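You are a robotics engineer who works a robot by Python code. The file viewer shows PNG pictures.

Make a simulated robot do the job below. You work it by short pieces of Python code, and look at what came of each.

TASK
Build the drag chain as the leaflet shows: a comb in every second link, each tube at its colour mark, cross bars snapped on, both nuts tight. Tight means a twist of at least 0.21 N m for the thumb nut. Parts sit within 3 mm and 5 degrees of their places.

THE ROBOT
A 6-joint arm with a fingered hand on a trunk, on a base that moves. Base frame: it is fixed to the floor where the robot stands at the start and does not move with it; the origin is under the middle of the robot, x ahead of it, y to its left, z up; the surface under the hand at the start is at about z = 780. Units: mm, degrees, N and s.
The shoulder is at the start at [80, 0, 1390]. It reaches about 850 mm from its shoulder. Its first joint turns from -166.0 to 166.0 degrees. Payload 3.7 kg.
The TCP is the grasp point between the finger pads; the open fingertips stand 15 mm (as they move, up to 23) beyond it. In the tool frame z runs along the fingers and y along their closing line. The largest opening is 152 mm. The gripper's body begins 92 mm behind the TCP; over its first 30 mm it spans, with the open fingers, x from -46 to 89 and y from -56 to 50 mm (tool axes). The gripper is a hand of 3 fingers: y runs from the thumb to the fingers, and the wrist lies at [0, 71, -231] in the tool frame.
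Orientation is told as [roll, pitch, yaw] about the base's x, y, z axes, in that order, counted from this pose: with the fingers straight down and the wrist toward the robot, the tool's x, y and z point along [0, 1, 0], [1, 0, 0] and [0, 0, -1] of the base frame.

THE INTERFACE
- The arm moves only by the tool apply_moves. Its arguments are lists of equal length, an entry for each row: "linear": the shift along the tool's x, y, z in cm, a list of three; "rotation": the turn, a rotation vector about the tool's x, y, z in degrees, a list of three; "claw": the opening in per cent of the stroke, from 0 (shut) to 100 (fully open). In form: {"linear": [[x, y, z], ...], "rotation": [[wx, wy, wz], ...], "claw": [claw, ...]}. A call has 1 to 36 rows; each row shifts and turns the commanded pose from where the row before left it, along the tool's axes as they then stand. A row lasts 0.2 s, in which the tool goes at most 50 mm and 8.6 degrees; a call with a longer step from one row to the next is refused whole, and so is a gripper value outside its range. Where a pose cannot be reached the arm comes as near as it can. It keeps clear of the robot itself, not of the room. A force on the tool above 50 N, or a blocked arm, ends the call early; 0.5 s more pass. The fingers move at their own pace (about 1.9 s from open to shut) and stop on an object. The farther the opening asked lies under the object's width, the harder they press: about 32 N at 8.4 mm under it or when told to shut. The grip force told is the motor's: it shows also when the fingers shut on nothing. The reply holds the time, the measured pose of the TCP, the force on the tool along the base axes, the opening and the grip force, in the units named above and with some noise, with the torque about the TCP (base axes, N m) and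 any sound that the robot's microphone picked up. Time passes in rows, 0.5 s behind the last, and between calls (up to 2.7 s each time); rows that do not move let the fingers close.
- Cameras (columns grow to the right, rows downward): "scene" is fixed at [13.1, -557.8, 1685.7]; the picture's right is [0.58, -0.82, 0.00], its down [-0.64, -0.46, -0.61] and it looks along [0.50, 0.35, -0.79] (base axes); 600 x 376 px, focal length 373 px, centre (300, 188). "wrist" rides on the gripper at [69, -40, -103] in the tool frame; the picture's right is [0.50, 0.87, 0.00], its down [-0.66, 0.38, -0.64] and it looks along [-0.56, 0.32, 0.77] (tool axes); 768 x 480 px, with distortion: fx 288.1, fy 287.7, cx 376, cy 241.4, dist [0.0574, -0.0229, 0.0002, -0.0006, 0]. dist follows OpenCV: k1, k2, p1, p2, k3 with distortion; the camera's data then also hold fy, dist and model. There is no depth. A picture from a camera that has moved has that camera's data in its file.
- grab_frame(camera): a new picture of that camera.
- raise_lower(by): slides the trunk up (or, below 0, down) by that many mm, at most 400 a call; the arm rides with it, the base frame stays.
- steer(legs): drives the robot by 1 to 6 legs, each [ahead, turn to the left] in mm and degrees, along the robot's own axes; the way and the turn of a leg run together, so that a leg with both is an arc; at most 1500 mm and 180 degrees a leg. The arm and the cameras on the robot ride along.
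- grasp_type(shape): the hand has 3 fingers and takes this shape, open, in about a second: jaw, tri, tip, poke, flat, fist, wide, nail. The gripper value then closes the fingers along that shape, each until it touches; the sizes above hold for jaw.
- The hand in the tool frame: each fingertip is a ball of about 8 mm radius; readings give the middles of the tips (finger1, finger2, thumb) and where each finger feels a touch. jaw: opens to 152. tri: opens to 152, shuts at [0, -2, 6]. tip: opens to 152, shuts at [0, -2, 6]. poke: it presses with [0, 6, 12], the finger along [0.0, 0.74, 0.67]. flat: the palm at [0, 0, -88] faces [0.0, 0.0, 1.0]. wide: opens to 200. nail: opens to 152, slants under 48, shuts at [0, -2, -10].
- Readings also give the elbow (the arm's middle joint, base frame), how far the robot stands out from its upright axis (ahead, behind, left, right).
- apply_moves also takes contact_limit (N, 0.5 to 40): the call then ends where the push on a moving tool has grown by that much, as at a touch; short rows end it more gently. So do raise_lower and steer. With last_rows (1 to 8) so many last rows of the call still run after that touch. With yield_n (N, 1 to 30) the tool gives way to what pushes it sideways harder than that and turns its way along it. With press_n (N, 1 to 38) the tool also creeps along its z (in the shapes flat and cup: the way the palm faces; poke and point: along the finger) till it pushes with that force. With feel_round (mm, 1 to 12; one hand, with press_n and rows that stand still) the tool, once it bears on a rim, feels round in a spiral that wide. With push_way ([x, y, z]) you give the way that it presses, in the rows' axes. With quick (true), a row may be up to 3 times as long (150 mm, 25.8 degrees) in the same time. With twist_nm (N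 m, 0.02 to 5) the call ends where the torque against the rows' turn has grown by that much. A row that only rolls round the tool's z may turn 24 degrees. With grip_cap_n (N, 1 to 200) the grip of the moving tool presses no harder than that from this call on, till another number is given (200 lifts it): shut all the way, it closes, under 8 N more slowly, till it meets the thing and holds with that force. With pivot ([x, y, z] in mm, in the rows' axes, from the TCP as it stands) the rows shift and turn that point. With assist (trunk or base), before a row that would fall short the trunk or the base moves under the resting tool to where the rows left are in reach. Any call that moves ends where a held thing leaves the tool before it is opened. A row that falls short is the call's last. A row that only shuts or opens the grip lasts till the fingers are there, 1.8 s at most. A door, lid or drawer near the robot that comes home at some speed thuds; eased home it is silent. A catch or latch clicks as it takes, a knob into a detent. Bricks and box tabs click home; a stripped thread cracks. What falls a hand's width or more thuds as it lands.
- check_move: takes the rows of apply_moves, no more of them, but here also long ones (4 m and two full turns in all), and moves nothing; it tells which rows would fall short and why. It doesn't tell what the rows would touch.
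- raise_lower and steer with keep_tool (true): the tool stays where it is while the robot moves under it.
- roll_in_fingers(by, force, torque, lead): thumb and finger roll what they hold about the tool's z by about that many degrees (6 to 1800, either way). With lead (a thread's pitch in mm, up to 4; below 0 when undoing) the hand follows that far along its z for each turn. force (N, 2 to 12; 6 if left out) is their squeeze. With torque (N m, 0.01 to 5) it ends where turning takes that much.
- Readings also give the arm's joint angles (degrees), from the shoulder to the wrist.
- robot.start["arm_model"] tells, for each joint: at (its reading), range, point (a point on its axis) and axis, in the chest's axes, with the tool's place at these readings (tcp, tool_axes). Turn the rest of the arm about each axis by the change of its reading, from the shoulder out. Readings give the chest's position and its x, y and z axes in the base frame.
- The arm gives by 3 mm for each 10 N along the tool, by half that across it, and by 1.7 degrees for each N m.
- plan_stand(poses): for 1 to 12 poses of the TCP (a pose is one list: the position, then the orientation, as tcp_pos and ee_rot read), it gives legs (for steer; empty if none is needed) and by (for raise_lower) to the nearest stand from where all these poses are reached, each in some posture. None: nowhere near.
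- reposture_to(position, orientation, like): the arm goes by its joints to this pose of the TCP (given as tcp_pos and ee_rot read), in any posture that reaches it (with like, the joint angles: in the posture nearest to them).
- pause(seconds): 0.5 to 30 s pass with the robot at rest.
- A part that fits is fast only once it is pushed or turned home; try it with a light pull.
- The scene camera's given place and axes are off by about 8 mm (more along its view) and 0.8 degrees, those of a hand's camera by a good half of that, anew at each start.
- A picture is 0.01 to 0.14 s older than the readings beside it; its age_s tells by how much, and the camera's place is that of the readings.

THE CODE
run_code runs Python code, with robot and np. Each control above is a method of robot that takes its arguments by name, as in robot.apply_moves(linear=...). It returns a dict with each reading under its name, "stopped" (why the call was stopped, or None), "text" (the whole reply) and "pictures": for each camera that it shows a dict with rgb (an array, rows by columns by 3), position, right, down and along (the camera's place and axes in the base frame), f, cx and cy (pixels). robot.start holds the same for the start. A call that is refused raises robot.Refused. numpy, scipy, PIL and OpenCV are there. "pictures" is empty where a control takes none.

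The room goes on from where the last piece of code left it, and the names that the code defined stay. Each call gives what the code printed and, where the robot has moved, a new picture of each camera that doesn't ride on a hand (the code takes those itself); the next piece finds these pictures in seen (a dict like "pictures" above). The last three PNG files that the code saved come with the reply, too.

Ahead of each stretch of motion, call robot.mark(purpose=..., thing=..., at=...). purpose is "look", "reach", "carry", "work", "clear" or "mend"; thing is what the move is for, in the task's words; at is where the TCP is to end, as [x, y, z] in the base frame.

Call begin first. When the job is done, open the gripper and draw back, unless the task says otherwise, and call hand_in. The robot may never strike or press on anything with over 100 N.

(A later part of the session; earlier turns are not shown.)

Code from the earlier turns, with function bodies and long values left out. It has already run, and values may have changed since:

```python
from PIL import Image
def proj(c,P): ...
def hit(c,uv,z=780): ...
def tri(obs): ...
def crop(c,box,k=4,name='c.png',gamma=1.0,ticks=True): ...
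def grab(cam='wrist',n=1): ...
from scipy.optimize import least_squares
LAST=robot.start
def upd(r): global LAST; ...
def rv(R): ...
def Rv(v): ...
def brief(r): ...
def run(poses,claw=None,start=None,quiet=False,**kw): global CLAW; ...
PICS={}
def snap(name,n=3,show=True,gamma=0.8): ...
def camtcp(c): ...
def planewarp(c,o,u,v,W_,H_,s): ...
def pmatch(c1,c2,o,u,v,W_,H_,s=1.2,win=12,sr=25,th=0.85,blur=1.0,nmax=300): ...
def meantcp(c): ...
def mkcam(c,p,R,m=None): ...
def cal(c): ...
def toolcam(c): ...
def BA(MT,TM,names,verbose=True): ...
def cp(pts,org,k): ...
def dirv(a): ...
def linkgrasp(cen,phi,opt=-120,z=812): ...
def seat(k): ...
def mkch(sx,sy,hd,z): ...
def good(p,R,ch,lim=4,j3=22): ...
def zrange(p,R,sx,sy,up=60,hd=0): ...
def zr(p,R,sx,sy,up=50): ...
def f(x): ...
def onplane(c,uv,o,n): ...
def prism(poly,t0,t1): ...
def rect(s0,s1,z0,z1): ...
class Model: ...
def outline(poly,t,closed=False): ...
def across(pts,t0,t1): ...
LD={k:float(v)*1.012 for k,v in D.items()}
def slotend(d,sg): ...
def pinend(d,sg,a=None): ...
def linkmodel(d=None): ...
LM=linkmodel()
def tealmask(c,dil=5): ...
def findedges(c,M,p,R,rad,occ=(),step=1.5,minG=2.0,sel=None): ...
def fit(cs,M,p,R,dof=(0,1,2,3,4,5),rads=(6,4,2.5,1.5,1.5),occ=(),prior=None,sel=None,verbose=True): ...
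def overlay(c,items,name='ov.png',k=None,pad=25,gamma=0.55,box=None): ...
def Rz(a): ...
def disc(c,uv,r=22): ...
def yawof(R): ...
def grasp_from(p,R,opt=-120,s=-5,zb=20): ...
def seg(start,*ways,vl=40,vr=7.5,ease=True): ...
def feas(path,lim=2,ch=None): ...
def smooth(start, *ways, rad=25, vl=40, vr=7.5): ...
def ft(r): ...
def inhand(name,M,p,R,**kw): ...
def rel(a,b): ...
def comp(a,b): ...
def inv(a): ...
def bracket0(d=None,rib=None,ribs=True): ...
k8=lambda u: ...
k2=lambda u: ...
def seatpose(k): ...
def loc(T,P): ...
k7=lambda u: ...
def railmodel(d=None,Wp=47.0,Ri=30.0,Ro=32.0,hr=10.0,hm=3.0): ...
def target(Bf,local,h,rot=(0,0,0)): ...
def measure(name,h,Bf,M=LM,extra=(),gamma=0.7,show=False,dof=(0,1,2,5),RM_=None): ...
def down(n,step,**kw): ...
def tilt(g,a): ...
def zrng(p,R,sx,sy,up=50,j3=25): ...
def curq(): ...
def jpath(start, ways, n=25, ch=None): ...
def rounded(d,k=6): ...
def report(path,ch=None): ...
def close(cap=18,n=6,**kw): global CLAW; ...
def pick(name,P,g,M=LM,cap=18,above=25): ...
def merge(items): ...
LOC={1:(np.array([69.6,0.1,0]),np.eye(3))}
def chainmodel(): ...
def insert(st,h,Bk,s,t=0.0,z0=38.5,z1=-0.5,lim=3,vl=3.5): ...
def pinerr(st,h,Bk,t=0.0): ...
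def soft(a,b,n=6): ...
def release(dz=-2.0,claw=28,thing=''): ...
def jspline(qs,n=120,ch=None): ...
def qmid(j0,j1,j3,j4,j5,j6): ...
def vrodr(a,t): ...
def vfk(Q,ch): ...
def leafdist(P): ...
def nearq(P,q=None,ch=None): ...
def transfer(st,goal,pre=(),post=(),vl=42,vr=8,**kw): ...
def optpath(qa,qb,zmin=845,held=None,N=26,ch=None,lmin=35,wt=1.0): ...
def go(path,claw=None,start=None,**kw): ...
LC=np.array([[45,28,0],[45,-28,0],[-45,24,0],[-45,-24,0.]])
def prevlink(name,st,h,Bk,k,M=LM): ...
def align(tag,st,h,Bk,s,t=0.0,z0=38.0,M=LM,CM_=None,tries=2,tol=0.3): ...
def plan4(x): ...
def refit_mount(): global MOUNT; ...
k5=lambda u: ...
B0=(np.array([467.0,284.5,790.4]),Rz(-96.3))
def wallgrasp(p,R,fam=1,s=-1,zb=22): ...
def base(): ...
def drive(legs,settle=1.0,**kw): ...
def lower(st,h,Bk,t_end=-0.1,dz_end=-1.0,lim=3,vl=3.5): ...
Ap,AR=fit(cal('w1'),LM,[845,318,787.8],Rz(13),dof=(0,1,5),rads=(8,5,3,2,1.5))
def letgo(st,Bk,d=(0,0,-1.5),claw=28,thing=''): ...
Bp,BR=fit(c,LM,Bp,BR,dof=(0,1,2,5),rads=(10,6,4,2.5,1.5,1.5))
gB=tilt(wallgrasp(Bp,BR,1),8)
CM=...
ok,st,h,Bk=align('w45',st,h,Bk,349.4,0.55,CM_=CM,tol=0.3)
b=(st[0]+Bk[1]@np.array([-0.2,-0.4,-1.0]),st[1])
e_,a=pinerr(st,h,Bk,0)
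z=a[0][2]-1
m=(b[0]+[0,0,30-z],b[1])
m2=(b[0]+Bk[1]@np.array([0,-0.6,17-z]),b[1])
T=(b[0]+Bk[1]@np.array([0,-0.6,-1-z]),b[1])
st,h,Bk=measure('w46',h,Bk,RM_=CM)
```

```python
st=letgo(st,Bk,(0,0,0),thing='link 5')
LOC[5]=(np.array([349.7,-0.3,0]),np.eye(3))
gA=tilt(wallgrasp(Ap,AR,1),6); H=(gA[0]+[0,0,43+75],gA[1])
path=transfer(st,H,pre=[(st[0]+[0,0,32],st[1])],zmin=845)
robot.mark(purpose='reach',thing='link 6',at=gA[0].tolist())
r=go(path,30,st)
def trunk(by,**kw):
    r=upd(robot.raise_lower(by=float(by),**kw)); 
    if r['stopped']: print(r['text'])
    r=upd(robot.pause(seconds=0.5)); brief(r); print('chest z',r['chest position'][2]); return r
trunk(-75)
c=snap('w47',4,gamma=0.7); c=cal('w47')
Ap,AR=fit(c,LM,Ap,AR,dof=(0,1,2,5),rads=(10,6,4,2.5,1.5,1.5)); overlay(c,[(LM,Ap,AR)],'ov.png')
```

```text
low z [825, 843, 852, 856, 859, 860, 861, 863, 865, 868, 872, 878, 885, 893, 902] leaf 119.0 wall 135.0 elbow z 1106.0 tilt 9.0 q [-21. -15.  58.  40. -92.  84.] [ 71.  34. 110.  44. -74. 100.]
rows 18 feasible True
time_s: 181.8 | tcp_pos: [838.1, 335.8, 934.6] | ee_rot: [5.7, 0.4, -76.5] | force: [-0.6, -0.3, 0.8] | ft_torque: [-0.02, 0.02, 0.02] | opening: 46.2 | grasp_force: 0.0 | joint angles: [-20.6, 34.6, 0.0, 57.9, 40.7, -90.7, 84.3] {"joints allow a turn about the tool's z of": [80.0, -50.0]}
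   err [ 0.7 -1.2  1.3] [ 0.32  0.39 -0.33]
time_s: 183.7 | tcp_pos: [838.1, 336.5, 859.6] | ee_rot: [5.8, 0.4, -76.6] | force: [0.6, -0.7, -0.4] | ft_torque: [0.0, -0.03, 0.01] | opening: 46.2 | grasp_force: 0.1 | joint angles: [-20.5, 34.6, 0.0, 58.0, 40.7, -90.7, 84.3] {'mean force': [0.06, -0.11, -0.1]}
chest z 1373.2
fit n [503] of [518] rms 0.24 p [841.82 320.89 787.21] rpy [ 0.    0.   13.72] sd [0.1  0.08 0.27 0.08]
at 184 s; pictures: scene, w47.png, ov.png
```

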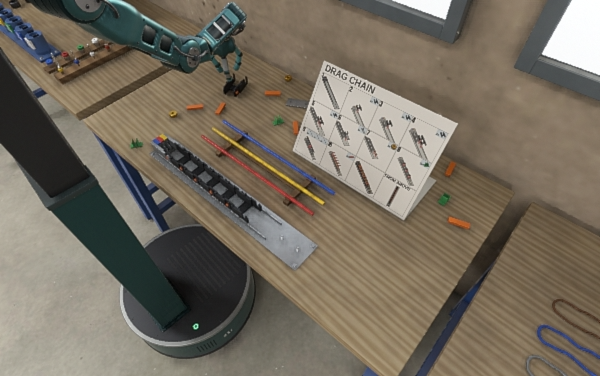

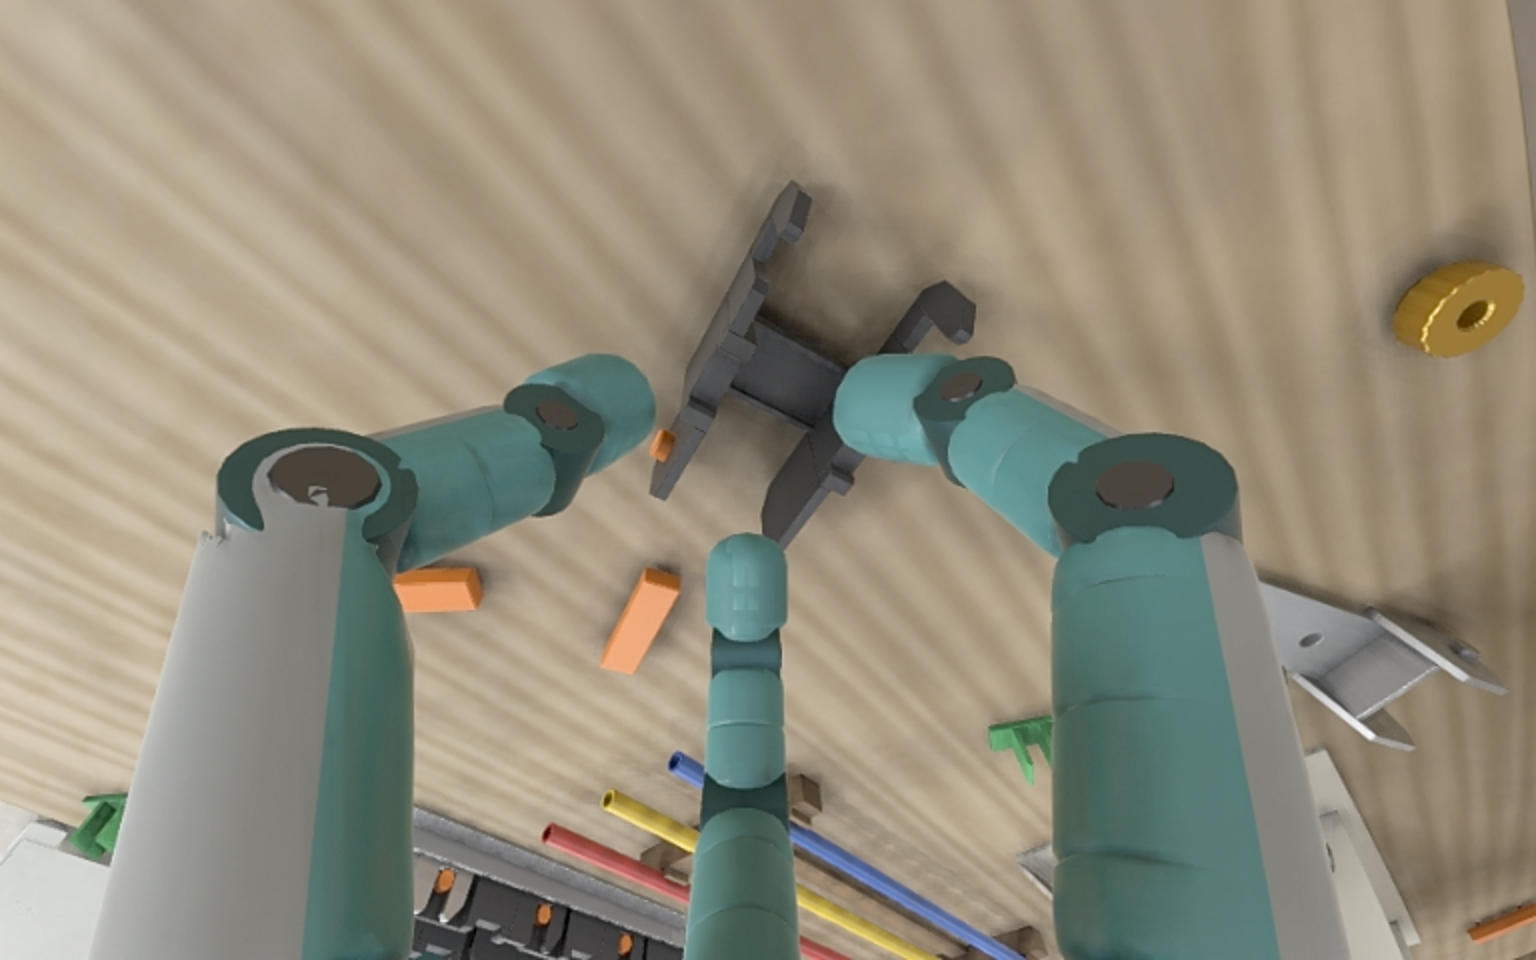

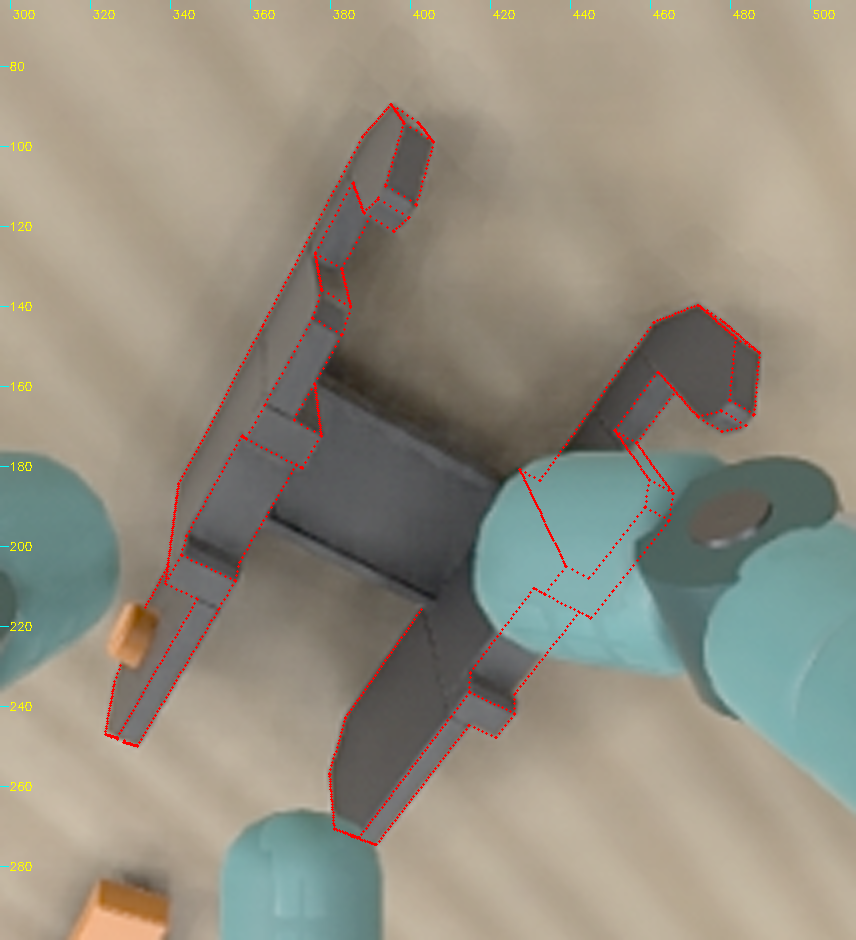

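```python
gA=tilt(wallgrasp(Ap,AR,1),6)
h,st=pick('w47',(Ap,AR),gA)
if LAST['grasp_force']>10:
    hp=(h[0],h[1]@Rv([0.6,0,0]))   # it settles a little when lifted
    T=target(B0,[419.6,0.2,42],hp)
    path=transfer(st,T,pre=[(st[0]+[0,0,28],st[1])],zmin=838,held=LC@h[1].T+h[0])
    robot.mark(purpose='carry',thing='link 6',at=(T[0]-[0,0,42]).tolist())
    r=go(path,0,st)
    CM=chainmodel(); st,h,Bk=measure('w48',h,B0,RM_=CM); e=prevlink('w48',st,h,Bk,5)
```

```text
time_s: 185.2 | tcp_pos: [835.9, 336.7, 815.2] | ee_rot: [5.9, -0.1, -75.9] | force: [0.9, -0.2, -0.2] | ft_torque: [0.03, 0.0, -0.01] | opening: 46.2 | grasp_force: 0.1 | joint angles: [-20.7, 36.1, 0.0, 45.6, 40.7, -82.4, 76.9] {"joints allow a turn about the tool's z of": [80.0, -20.0]}
   err [-0.6 -1.7  0.5] [-0.12  0.07  0.38]
time_s: 188.1 | tcp_pos: [836.3, 336.9, 815.2] | ee_rot: [6.0, -0.1, -75.9] | force: [-0.3, 0.5, 0.5] | ft_torque: [-0.03, -0.02, 0.0] | opening: 12.2 | grasp_force: 18.3 | joint angles: [-20.7, 36.1, 0.0, 45.6, 40.7, -82.4, 76.8] {'mean force': [-0.03, -0.16, 0.06], 'touch': [[5.9, -1.3, 7.1], [-5.4, -1.0, 4.5], [0.5, -10.9, 6.8]], "joints allow a turn about the tool's z of": [80.0, -20.0]}
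  tips [[6.3, 3.9, 3.8], [-6.4, 4.0, 2.2], [-0.1, -16.0, 6.9]] touch [[5.9, -1.3, 7.1], [-5.4, -1.0, 4.5], [0.5, -10.9, 6.8]] grip 18.3 open 12.2
fit n [418] of [446] rms 0.26 p [-1.45 18.35 27.52] rpy [178.6   -5.67  -0.57] sd [0.1  0.1  0.16 0.17 0.21 0.08]
shift [0.43 0.05 0.07] [-1.45 -0.34  0.57]
low z [815, 835, 844, 845, 844, 842, 840, 838, 838, 838, 839, 841, 842, 842, 840] leaf 75.0 wall 133.0 elbow z 1031.0 tilt 6.0 q [ -21.   -1.   55.   39. -103.   82.] [ 75.  34. 114.  45. -88. 107.]
rows 18 feasible True
time_s: 192.2 | tcp_pos: [441.3, -131.7, 860.3] | ee_rot: [5.6, 0.9, 173.3] | force: [-0.4, 0.2, -0.5] | ft_torque: [0.01, -0.03, -0.02] | opening: 13.6 | grasp_force: 18.5 | joint angles: [74.8, -0.6, 0.0, 110.7, 39.4, -94.8, 106.9] {'touch': [[5.8, -1.3, 6.6], [-7.1, -0.9, 3.0], [0.3, -9.6, 5.7]], "joints allow a turn about the tool's z of": [60.0, -30.0]}
   err [2.2 1.8 0.1] [ 0.05 -0.05  0.17]
w48 part in rail [417.48   1.14  40.74] [1.46 0.9  0.85] | in hand [-1.32 17.82 28.49] [ 0.55 -6.54 -1.29] | rail [467.1 283.2 790.5] -96.2
fit n [139] of [141] rms 0.24 p [429.61 -64.17 790.54] rpy [  0.     0.   -96.33] sd [0.26 0.17 0.28]
fit n [1183] of [1304] rms 0.32 p [467.38 283.22 790.53] rpy [  0.     0.   -96.23] sd [0.46 0.12 0.18 0.02]
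prev link [349.37   0.23   0.  ] [ 0.    0.   -0.12] slot at [384.37   0.16   0.  ] | rail only [-0.08  0.23 -0.01]
at 192 s; pictures: scene, ov.png
```

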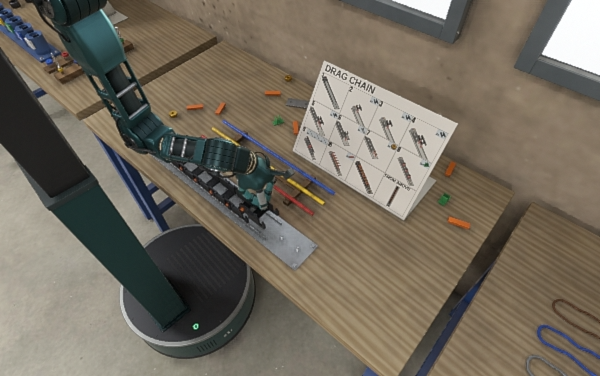

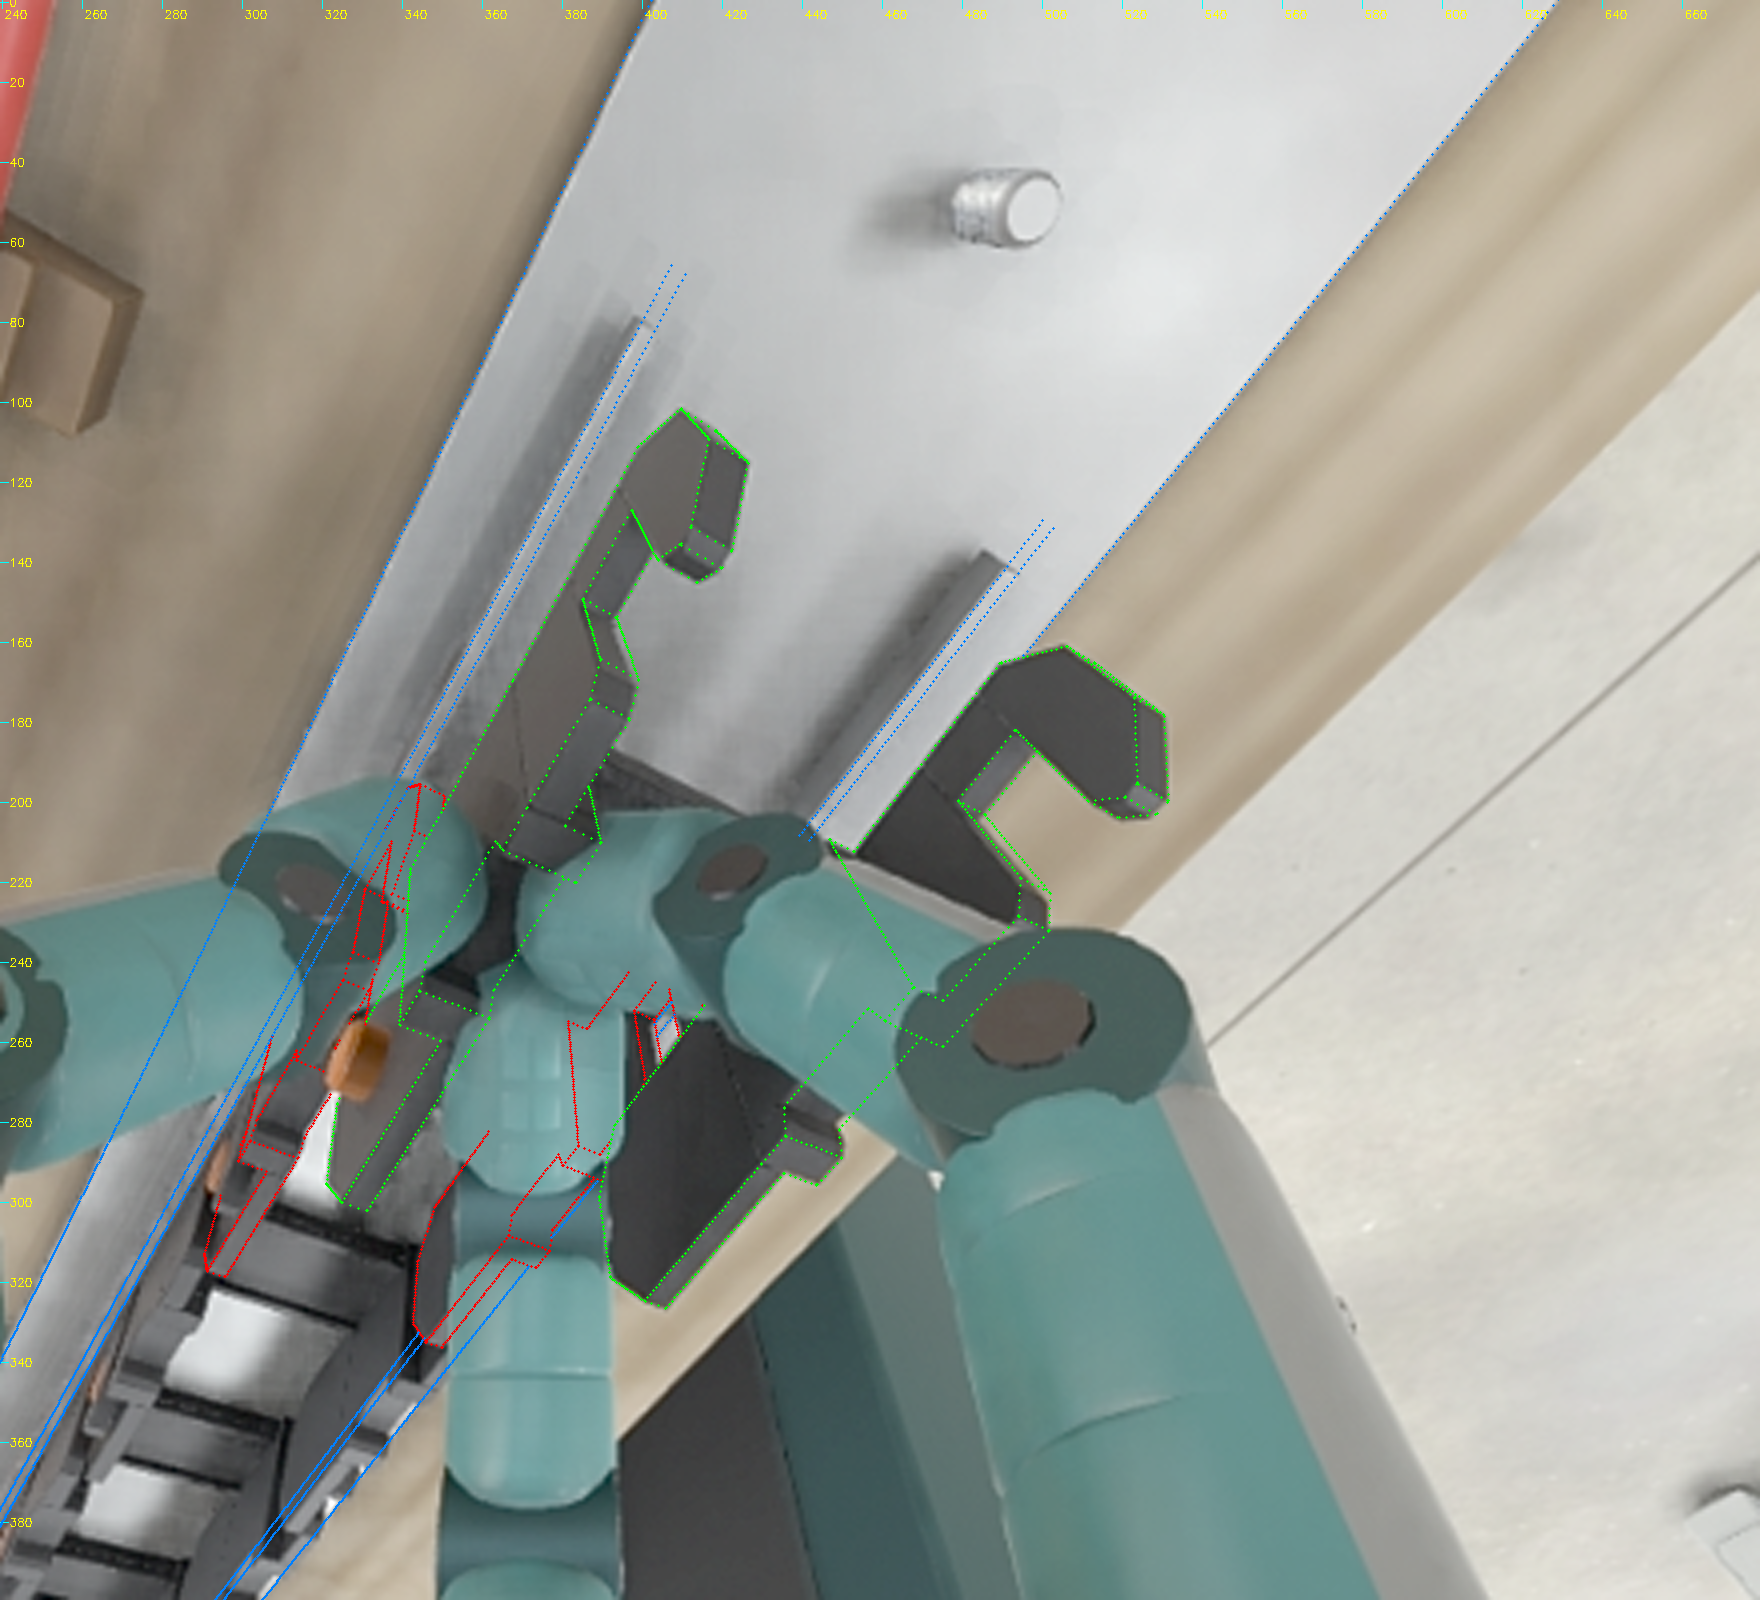

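```python
LOC[5]=(np.array([349.4,0.0,0]),np.eye(3)); CM=chainmodel(); Bk=comp(Bk,(np.array([0,0.2,0]),np.eye(3)))
robot.mark(purpose='work',thing='link 6',at=target(Bk,[419.5,0,0],h)[0].tolist())
ok,st,h,Bk=align('w49',st,h,Bk,419.4,0.25,CM_=CM,tol=0.33,tries=2)
if ok:
    r,T=lower(st,h,Bk,t_end=-0.1); st,h,Bk=measure('w50',h,Bk,RM_=CM)
```

```text
lateral err [0.05 0.46] s err -1.92
w49_0 part in rail [419.8    0.71  36.82] [-0.12  0.05 -0.16] | in hand [-1.5  17.84 28.41] [ 0.54 -6.89 -1.3 ] | rail [465.1 284.3 791.1] -96.11
   lateral err [0.58 0.5 ] s err 0.4
w49_1 part in rail [419.97  -1.    36.36] [ 0.01 -0.08 -0.21] | in hand [-1.42 17.8  28.41] [ 0.58 -6.76 -1.31] | rail [466.2 283.2 791.4] -96.09
   lateral err [-1.1 -1.2] s err 0.57
at 196 s; pictures: scene
```

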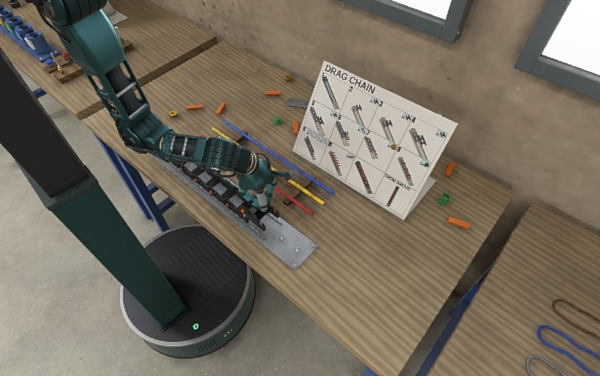

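```python
b=(st[0]+Bk[1]@np.array([-0.4,1.0,0]),st[1]); run(soft(st,b,6),0,start=st,quiet=True)
st,h,Bk=measure('w49c',h,Bk,RM_=CM); er,a=pinerr(st,h,Bk,0.25); print(er)
if np.abs(er).max()<0.55:
    r,T=lower(st,h,Bk,t_end=0.0); st,h,Bk=measure('w50',h,Bk,RM_=CM)
```

```text
w49c part in rail [418.77   0.6   36.7 ] [-0.03 -0.09 -0.18] | in hand [-1.43 17.82 28.49] [ 0.61 -6.76 -1.3 ] | rail [465.1 284.1 790.9] -96.13
[0.47609612 0.39273224]
time_s: 200.0 | tcp_pos: [438.4, -133.3, 819.0] | ee_rot: [6.8, -0.6, 172.4] | force: [0.2, 1.1, -0.5] | ft_torque: [-0.05, -0.01, -0.01] | opening: 13.2 | grasp_force: 17.9 | joint angles: [73.7, -2.1, 0.0, 103.5, 37.2, -86.2, 102.1] {'touch': [[6.0, -1.3, 8.0], [-7.0, -0.6, 3.2], [0.3, -9.7, 5.5]], "joints allow a turn about the tool's z of": [60.0, -40.0]}
   err [-0.2 -0.6  0.8] [0.06 0.04 0.04]
w50 part in rail [419.7   -0.57   0.27] [-0.12  0.08 -0.03] | in hand [-1.7  17.94 28.54] [ 0.53 -6.92 -1.39] | rail [466.7 284.  790.4] -96.19
at 200 s; pictures: scene
```

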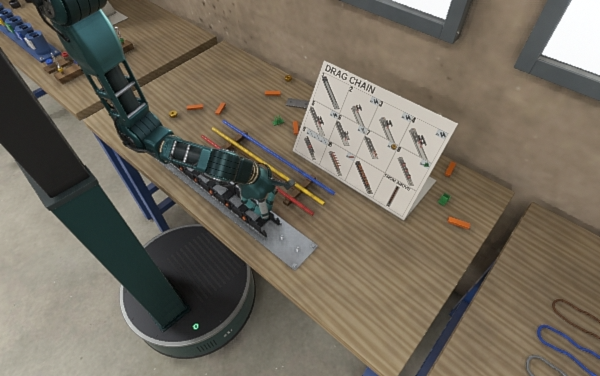

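```python
st=letgo(st,Bk,(0,0,0),thing='link 6'); ST6=st
c=snap('w51',4,show=False); c=cal('w51'); Lk=fit(c,LM,*comp(Bk,(np.array([419.7,-0.3,0]),np.eye(3))),dof=(0,1,5),rads=(3,2,1.5),occ=[(CM,*Bk)]); a=rel(Bk,Lk); print(a[0],rv(a[1]))
LOC[6]=(np.array([419.6,-0.2,0]),np.eye(3))
crop(PICS['w43g'],(540,180,768,380),6,'c.png',0.9)
crop(PICS['w43'],(540,155,740,335),7,'c2.png',0.9)
crop(PICS['w47'],(620,120,768,390),5,'c3.png',0.9)
```

```text
fit n [392] of [404] rms 0.29 p [ 421.58 -133.26  790.39] rpy [  0.    0.  -96.2] sd [0.06 0.06 0.08]
[419.65852658   0.17845953   0.        ] [ 0.          0.         -0.00561314]
at 201 s; pictures: scene, c.png, c2.png, c3.png
```

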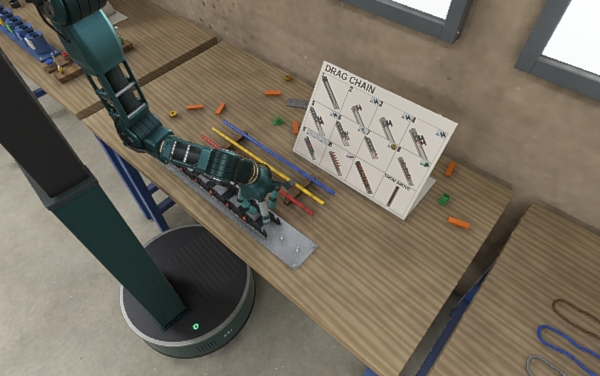

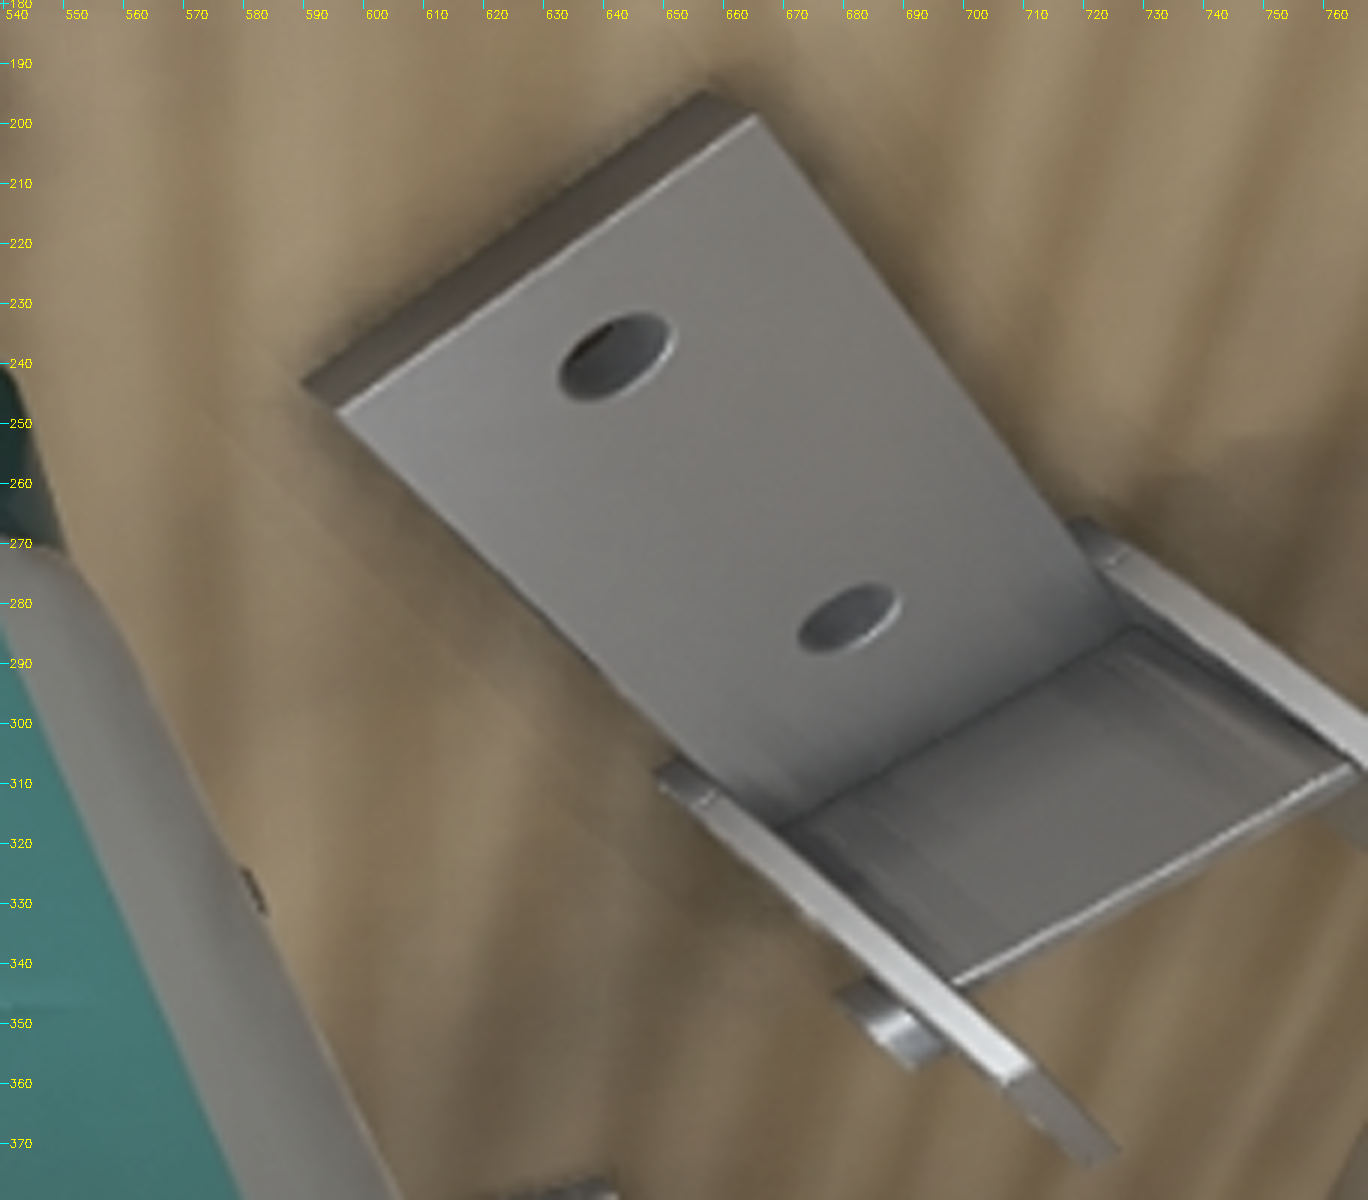

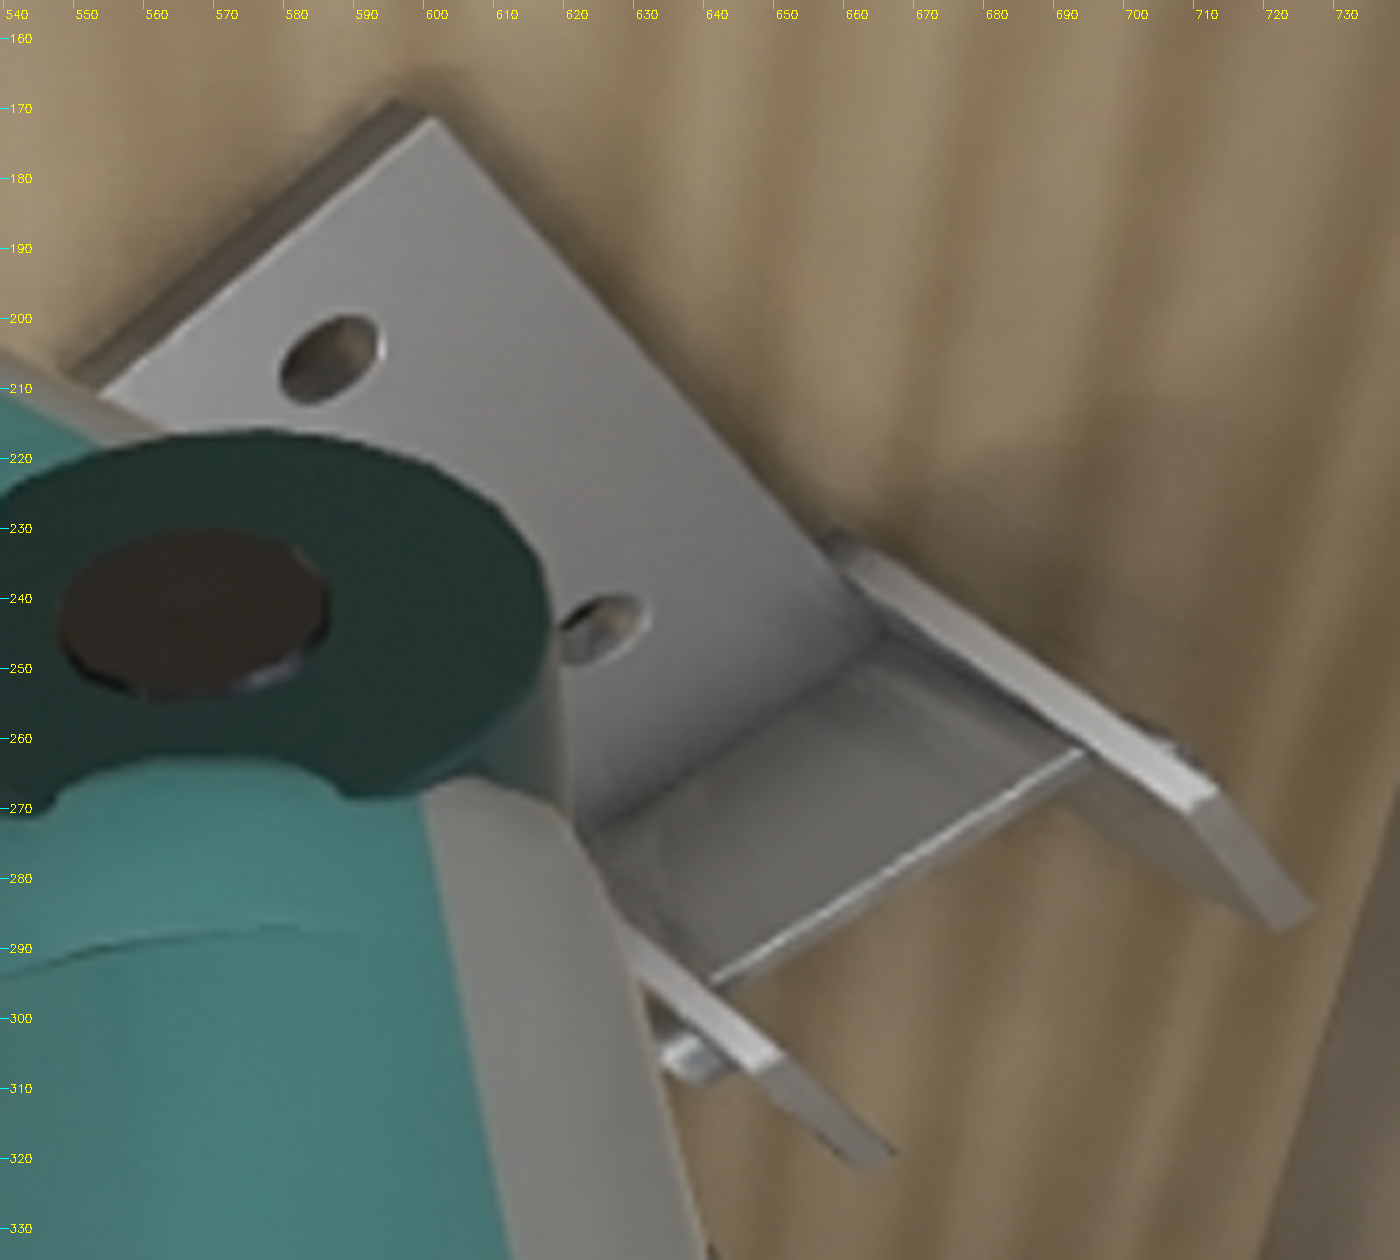

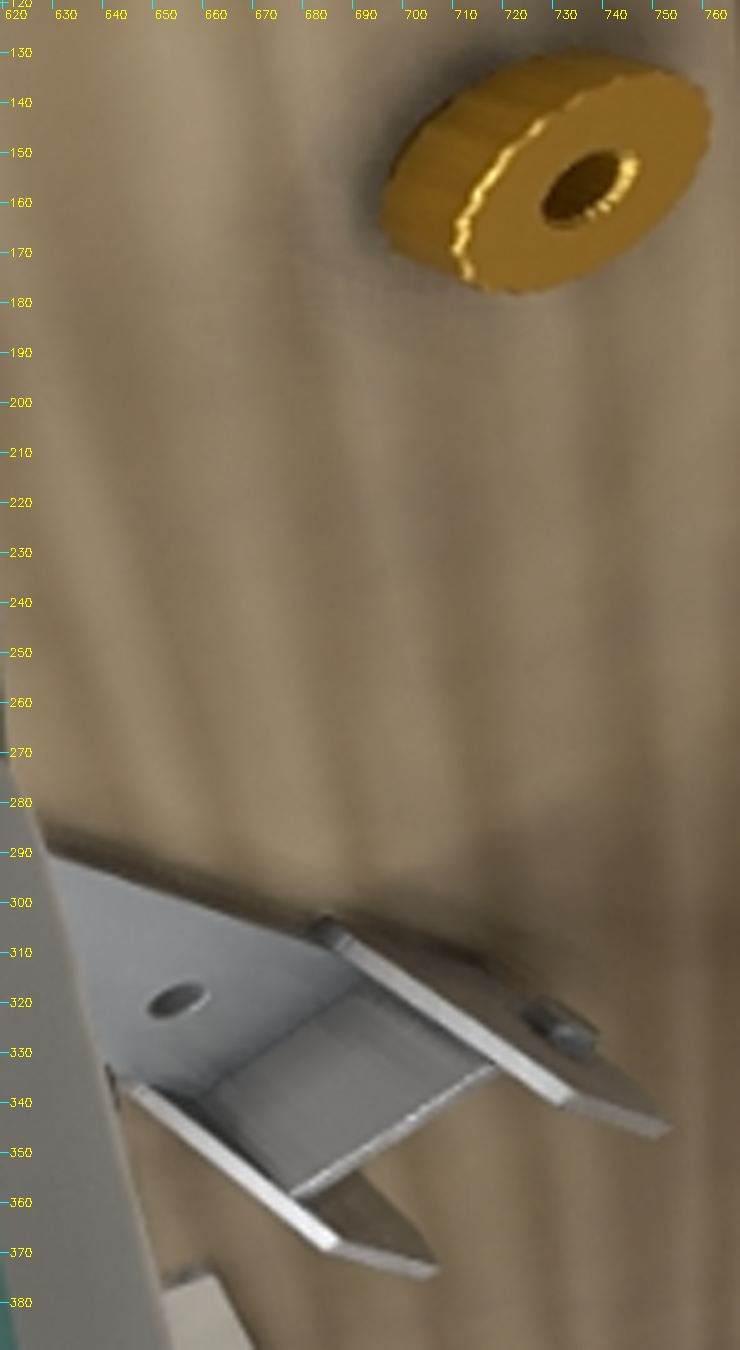

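```python
LOC[6]=(np.array([419.6,0.15,0]),np.eye(3))
Q0=dict(Wb=20.1,tb=4,se=90,h1=16,h2=72,sf=5,hf=5,st_=-25,sw=-12,hw=28)
o1=[((338,410),'se,Wb,tb'),((755,115),'se,-Wb,tb'),((300,383),'se,Wb,0'),((707,90),'se,-Wb,0'),((618,356),'h2,0,tb'),((850,618),'h1,0,tb'),((652,772),'sf,Wi+ti,0'),((697,808),'sf,Wi+ti,hf'),((722,790),'sf,Wi,hf'),
((1003,1082),'st_,Wi+ti,H'),((1032,1067),'st_,Wi,H'),((1090,1170),'-c1,Wi+ti,H'),((1122,1153),'-c1,Wi,H'),((1105,568),'sf,-Wi,hf'),((1132,550),'sf,-Wi-ti,hf'),((1090,515),'sf,-Wi-ti,0'),((1135,625),'sw,-Wi,tb'),((1350,765),'sw,-Wi,hw')]
o2=[((433,117),'se,-Wb,tb'),((398,97),'se,-Wb,0'),((333,360),'h2,0,tb'),((603,630),'h1,0,tb'),((1187,812),'st_,-Wi,H'),((1218,790),'st_,-Wi-ti,H'),((1283,932),'-c1,-Wi,H'),((1315,910),'-c1,-Wi-ti,H'),((757,1075),'st_,Wi+ti,H'),((785,1055),'st_,Wi,H'),((868,1172),'-c1,Wi+ti,H'),((898,1153),'-c1,Wi,H'),((890,635),'sw,-Wi,tb'),((1083,750),'sw,-Wi,hw')]
o3=[((178,1000),'h1,0,tb'),((560,1105),'st_,-Wi,H'),((578,1095),'st_,-Wi-ti,H'),((655,1137),'-c1,-Wi,H'),((675,1128),'-c1,-Wi-ti,H'),((325,1252),'st_,Wi+ti,H'),((343,1240),'st_,Wi,H'),((423,1280),'-c1,Wi+ti,H'),((440,1270),'-c1,Wi,H'),((365,990),'sw,-Wi,tb'),((495,1065),'sw,-Wi,hw')]
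def shapefit(views,Q0,pose0,fixed={},zprior=(787.6,0.6)):
    ks=list(Q0); n=len(views)
    def f(x):
        Dd=dict(fixed); Dd.update(zip(ks,x[4+6*n:])); out=[]
        for i,(c,pp,org,k) in enumerate(views):
            dx=x[4+6*i:10+6*i]; P=np.array([eval(e,{},Dd) for _,e in pp],float)@Rz(x[3]).T+x[:3]; P=(P-c['position'])@Rv(dx[3:]).T+c['position']+dx[:3]
            out+=[(proj(c,P)-cp([u for u,_ in pp],org,k)).ravel()/0.3,dx[:3]/1.0,dx[3:]/0.15]
        return np.r_[np.concatenate(out),(x[2]-zprior[0])/zprior[1]]
    r=least_squares(f,np.r_[pose0,np.zeros(6*n),list(Q0.values())],loss='soft_l1'); sd=np.sqrt(np.diag(np.linalg.inv(r.jac.T@r.jac)))
    Q={k:float(v) for k,v in zip(ks,r.x[4+6*n:])}; print(r.x[:4].round(2),{k:(round(v,2),round(float(s),2)) for (k,v),s in zip(Q.items(),sd[4+6*n:])},'rms',(np.sqrt(np.mean(r.fun**2))*0.3).round(2)); return r.x[:4],Q
KP,KD=shapefit([(cal('w43g'),o1,(540,180),6),(cal('w43'),o2,(540,155),7),(cal('w47'),o3,(620,120),5)],Q0,[918,25,787.6,111],LD)
def kmodel(Q=None,tw=3.0,rh=3.7):
    Q=Q or KD; d=LD; Wi,ti,H,c1,e1,hz=[d[k] for k in 'Wi ti H c1 e1 hz'.split()]; Wb,tb,se,sw,hw=[Q[k] for k in 'Wb tb se sw hw'.split()]
    so=[prism(rect(sw-tw,se,0,tb),-Wb,Wb),prism(rect(sw-tw,sw,0,hw),-Wi,Wi)]; ed=across([(se,tb),(se,0),(sw,hw),(sw-tw,hw)],-Wb,Wb)
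    for sg in (1,-1):
        pl=[(Q['sf'],0),(Q['sf'],Q['hf']),(Q['st_'],H),(-c1,H),(-e1,H/2+hz),(-e1,H/2-hz),(-c1,0)]; t0,t1=sg*Wi,sg*(Wi+ti)
        so+=[prism(pl,t0,t1),pinend(d,sg)[0][1]]; ed+=outline(pl[1:],t0)+outline(pl,t1,True)+across(pl[2:6],t0,t1)
        ed+=outline([(Q['sf'],tb),(se,tb),(se,0),(Q['sf'],0)],sg*Wb)
    for hh in (Q['h1'],Q['h2']):
        q=[(hh+rh*np.cos(a),rh*np.sin(a),tb) for a in np.linspace(0,2*np.pi,11)]; ed+=list(zip(q[:-1],q[1:]))
    return Model(so,ed)
KM=kmodel(); Kp,KR=fit(cal('w43g'),KM,*plan4(KP),dof=(0,1,2,5),rads=(3,2,1.5)); overlay(cal('w43g'),[(KM,Kp,KR)],'ov.png',gamma=0.9)
c=cal('w43g'); print('hole rim',loc((Kp,KR),hit(c,cp([[560,385],[678,328],[590,402],[650,312]],(540,180),6),Kp[2]+KD['tb'])).round(2))
# nut
c=cal('w47'); kk=lambda u: cp(u,(620,120),5)
print(tri([(c,kk([590,189])),(cal('w1'),cp([572,568],(340,135),4))]))
for z in (797,799,801): 
    P=hit(c,kk([[712,120],[690,82],[640,68],[570,103],[500,165],[458,240],[470,280],[520,294],[600,262],[675,195]]),z); A=np.c_[2*P[:,:2],np.ones(len(P))]; s=np.linalg.lstsq(A,(P[:,:2]**2).sum(1),rcond=None)[0]; print(z,s[:2].round(1),np.sqrt(s[2]+s[0]**2+s[1]**2).round(2))
P=hit(c,kk([[580,50],[510,70],[440,125],[395,180],[382,225]]),787.6); A=np.c_[2*P[:,:2],np.ones(len(P))]; s=np.linalg.lstsq(A,(P[:,:2]**2).sum(1),rcond=None)[0]; print('foot',s[:2].round(1),np.sqrt(s[2]+s[0]**2+s[1]**2).round(2))
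print('table back edge',hit(cal('w43'),k2([[1535,325],[1440,660],[1355,925]]),787.6).round(), hit(cal('w47'),k2([[1506,10],[1533,240]]),787.6).round())
c=cal('w48'); print('stud1',loc(B0,hit(c,cp([[1035,207]],(240,0),4),807.0)))
```

```text
[920.08  27.55 787.33 111.48] {'Wb': (19.44, 0.1), 'tb': (4.77, 0.16), 'se': (89.44, 0.6), 'h1': (17.09, 0.51), 'h2': (73.18, 0.61), 'sf': (2.44, 0.54), 'hf': (5.5, 0.21), 'st_': (-14.52, 0.28), 'sw': (-11.57, 0.63), 'hw': (25.91, 0.32)} rms 0.65
fit n [54] of [59] rms 0.19 p [918.23  30.05 788.45] rpy [  0.     0.   111.46] sd [1.18 0.27 0.57 0.15]
hole rim [[73.99  4.4   4.77]
 [71.28 -5.45  4.77]
 [69.57  3.56  4.77]
 [75.31 -4.63  4.77]]
(array([995.02119685, 190.04608726, 807.65717697]), [1.34, 1.34])
797 [1000.5  180. ] 13.78
799 [999.2 182.5] 13.62
801 [997.8 184.9] 13.46
foot [1000.5  178.7] 14.86
table back edge [[1012.   57.  788.]
 [ 993. -136.  788.]
 [ 953. -501.  788.]] [[1035.  255.  788.]
 [1027.  182.  788.]]
stud1 [[503.95406658   0.03572792  16.6       ]]
at 201 s; pictures: ov.png
```

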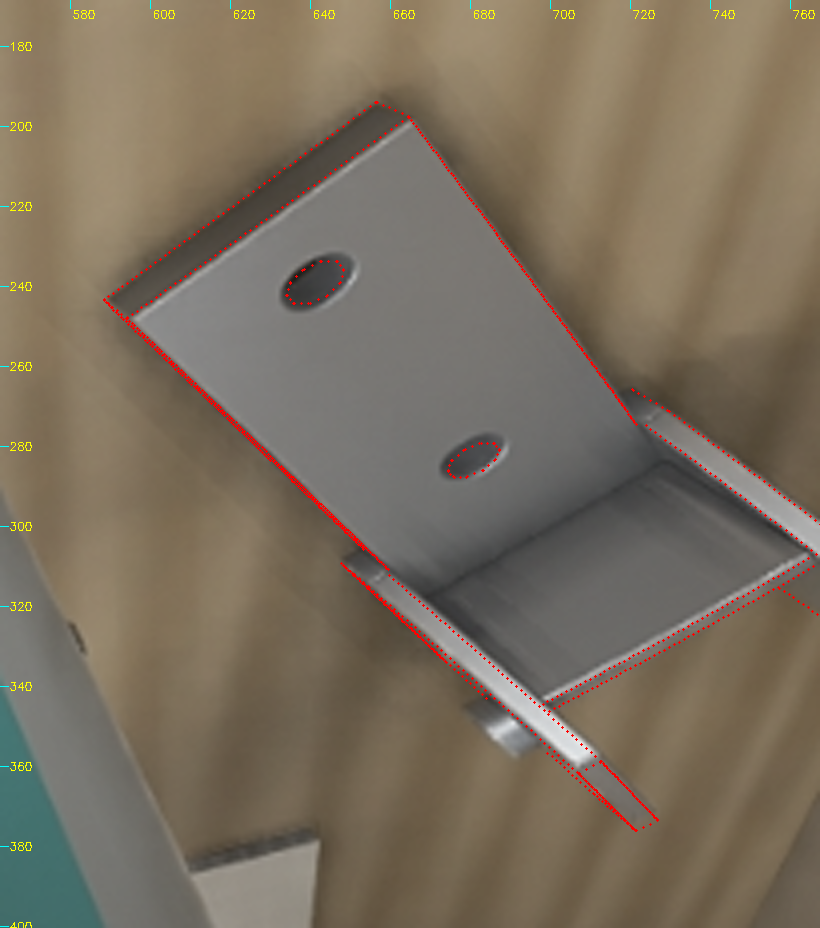

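```python
import inspect
c=cal('w47g'); overlay(c,[(KM,Kp,KR)],'ov.png',k=8,pad=30)
c=cal('w43g'); overlay(c,[(KM,Kp,KR)],'ov2.png',k=8,pad=30)
s=grab('scene',3); PICS['S1']=s
Image.fromarray(s['rgb']).resize((1500,940),Image.BICUBIC).save('s.png')
print(Kp,yawof(KR))
```

```text
[918.22607371  30.05291469 788.45430906] 111.46018752955618
at 201 s; pictures: ov.png, ov2.png, s.png
```

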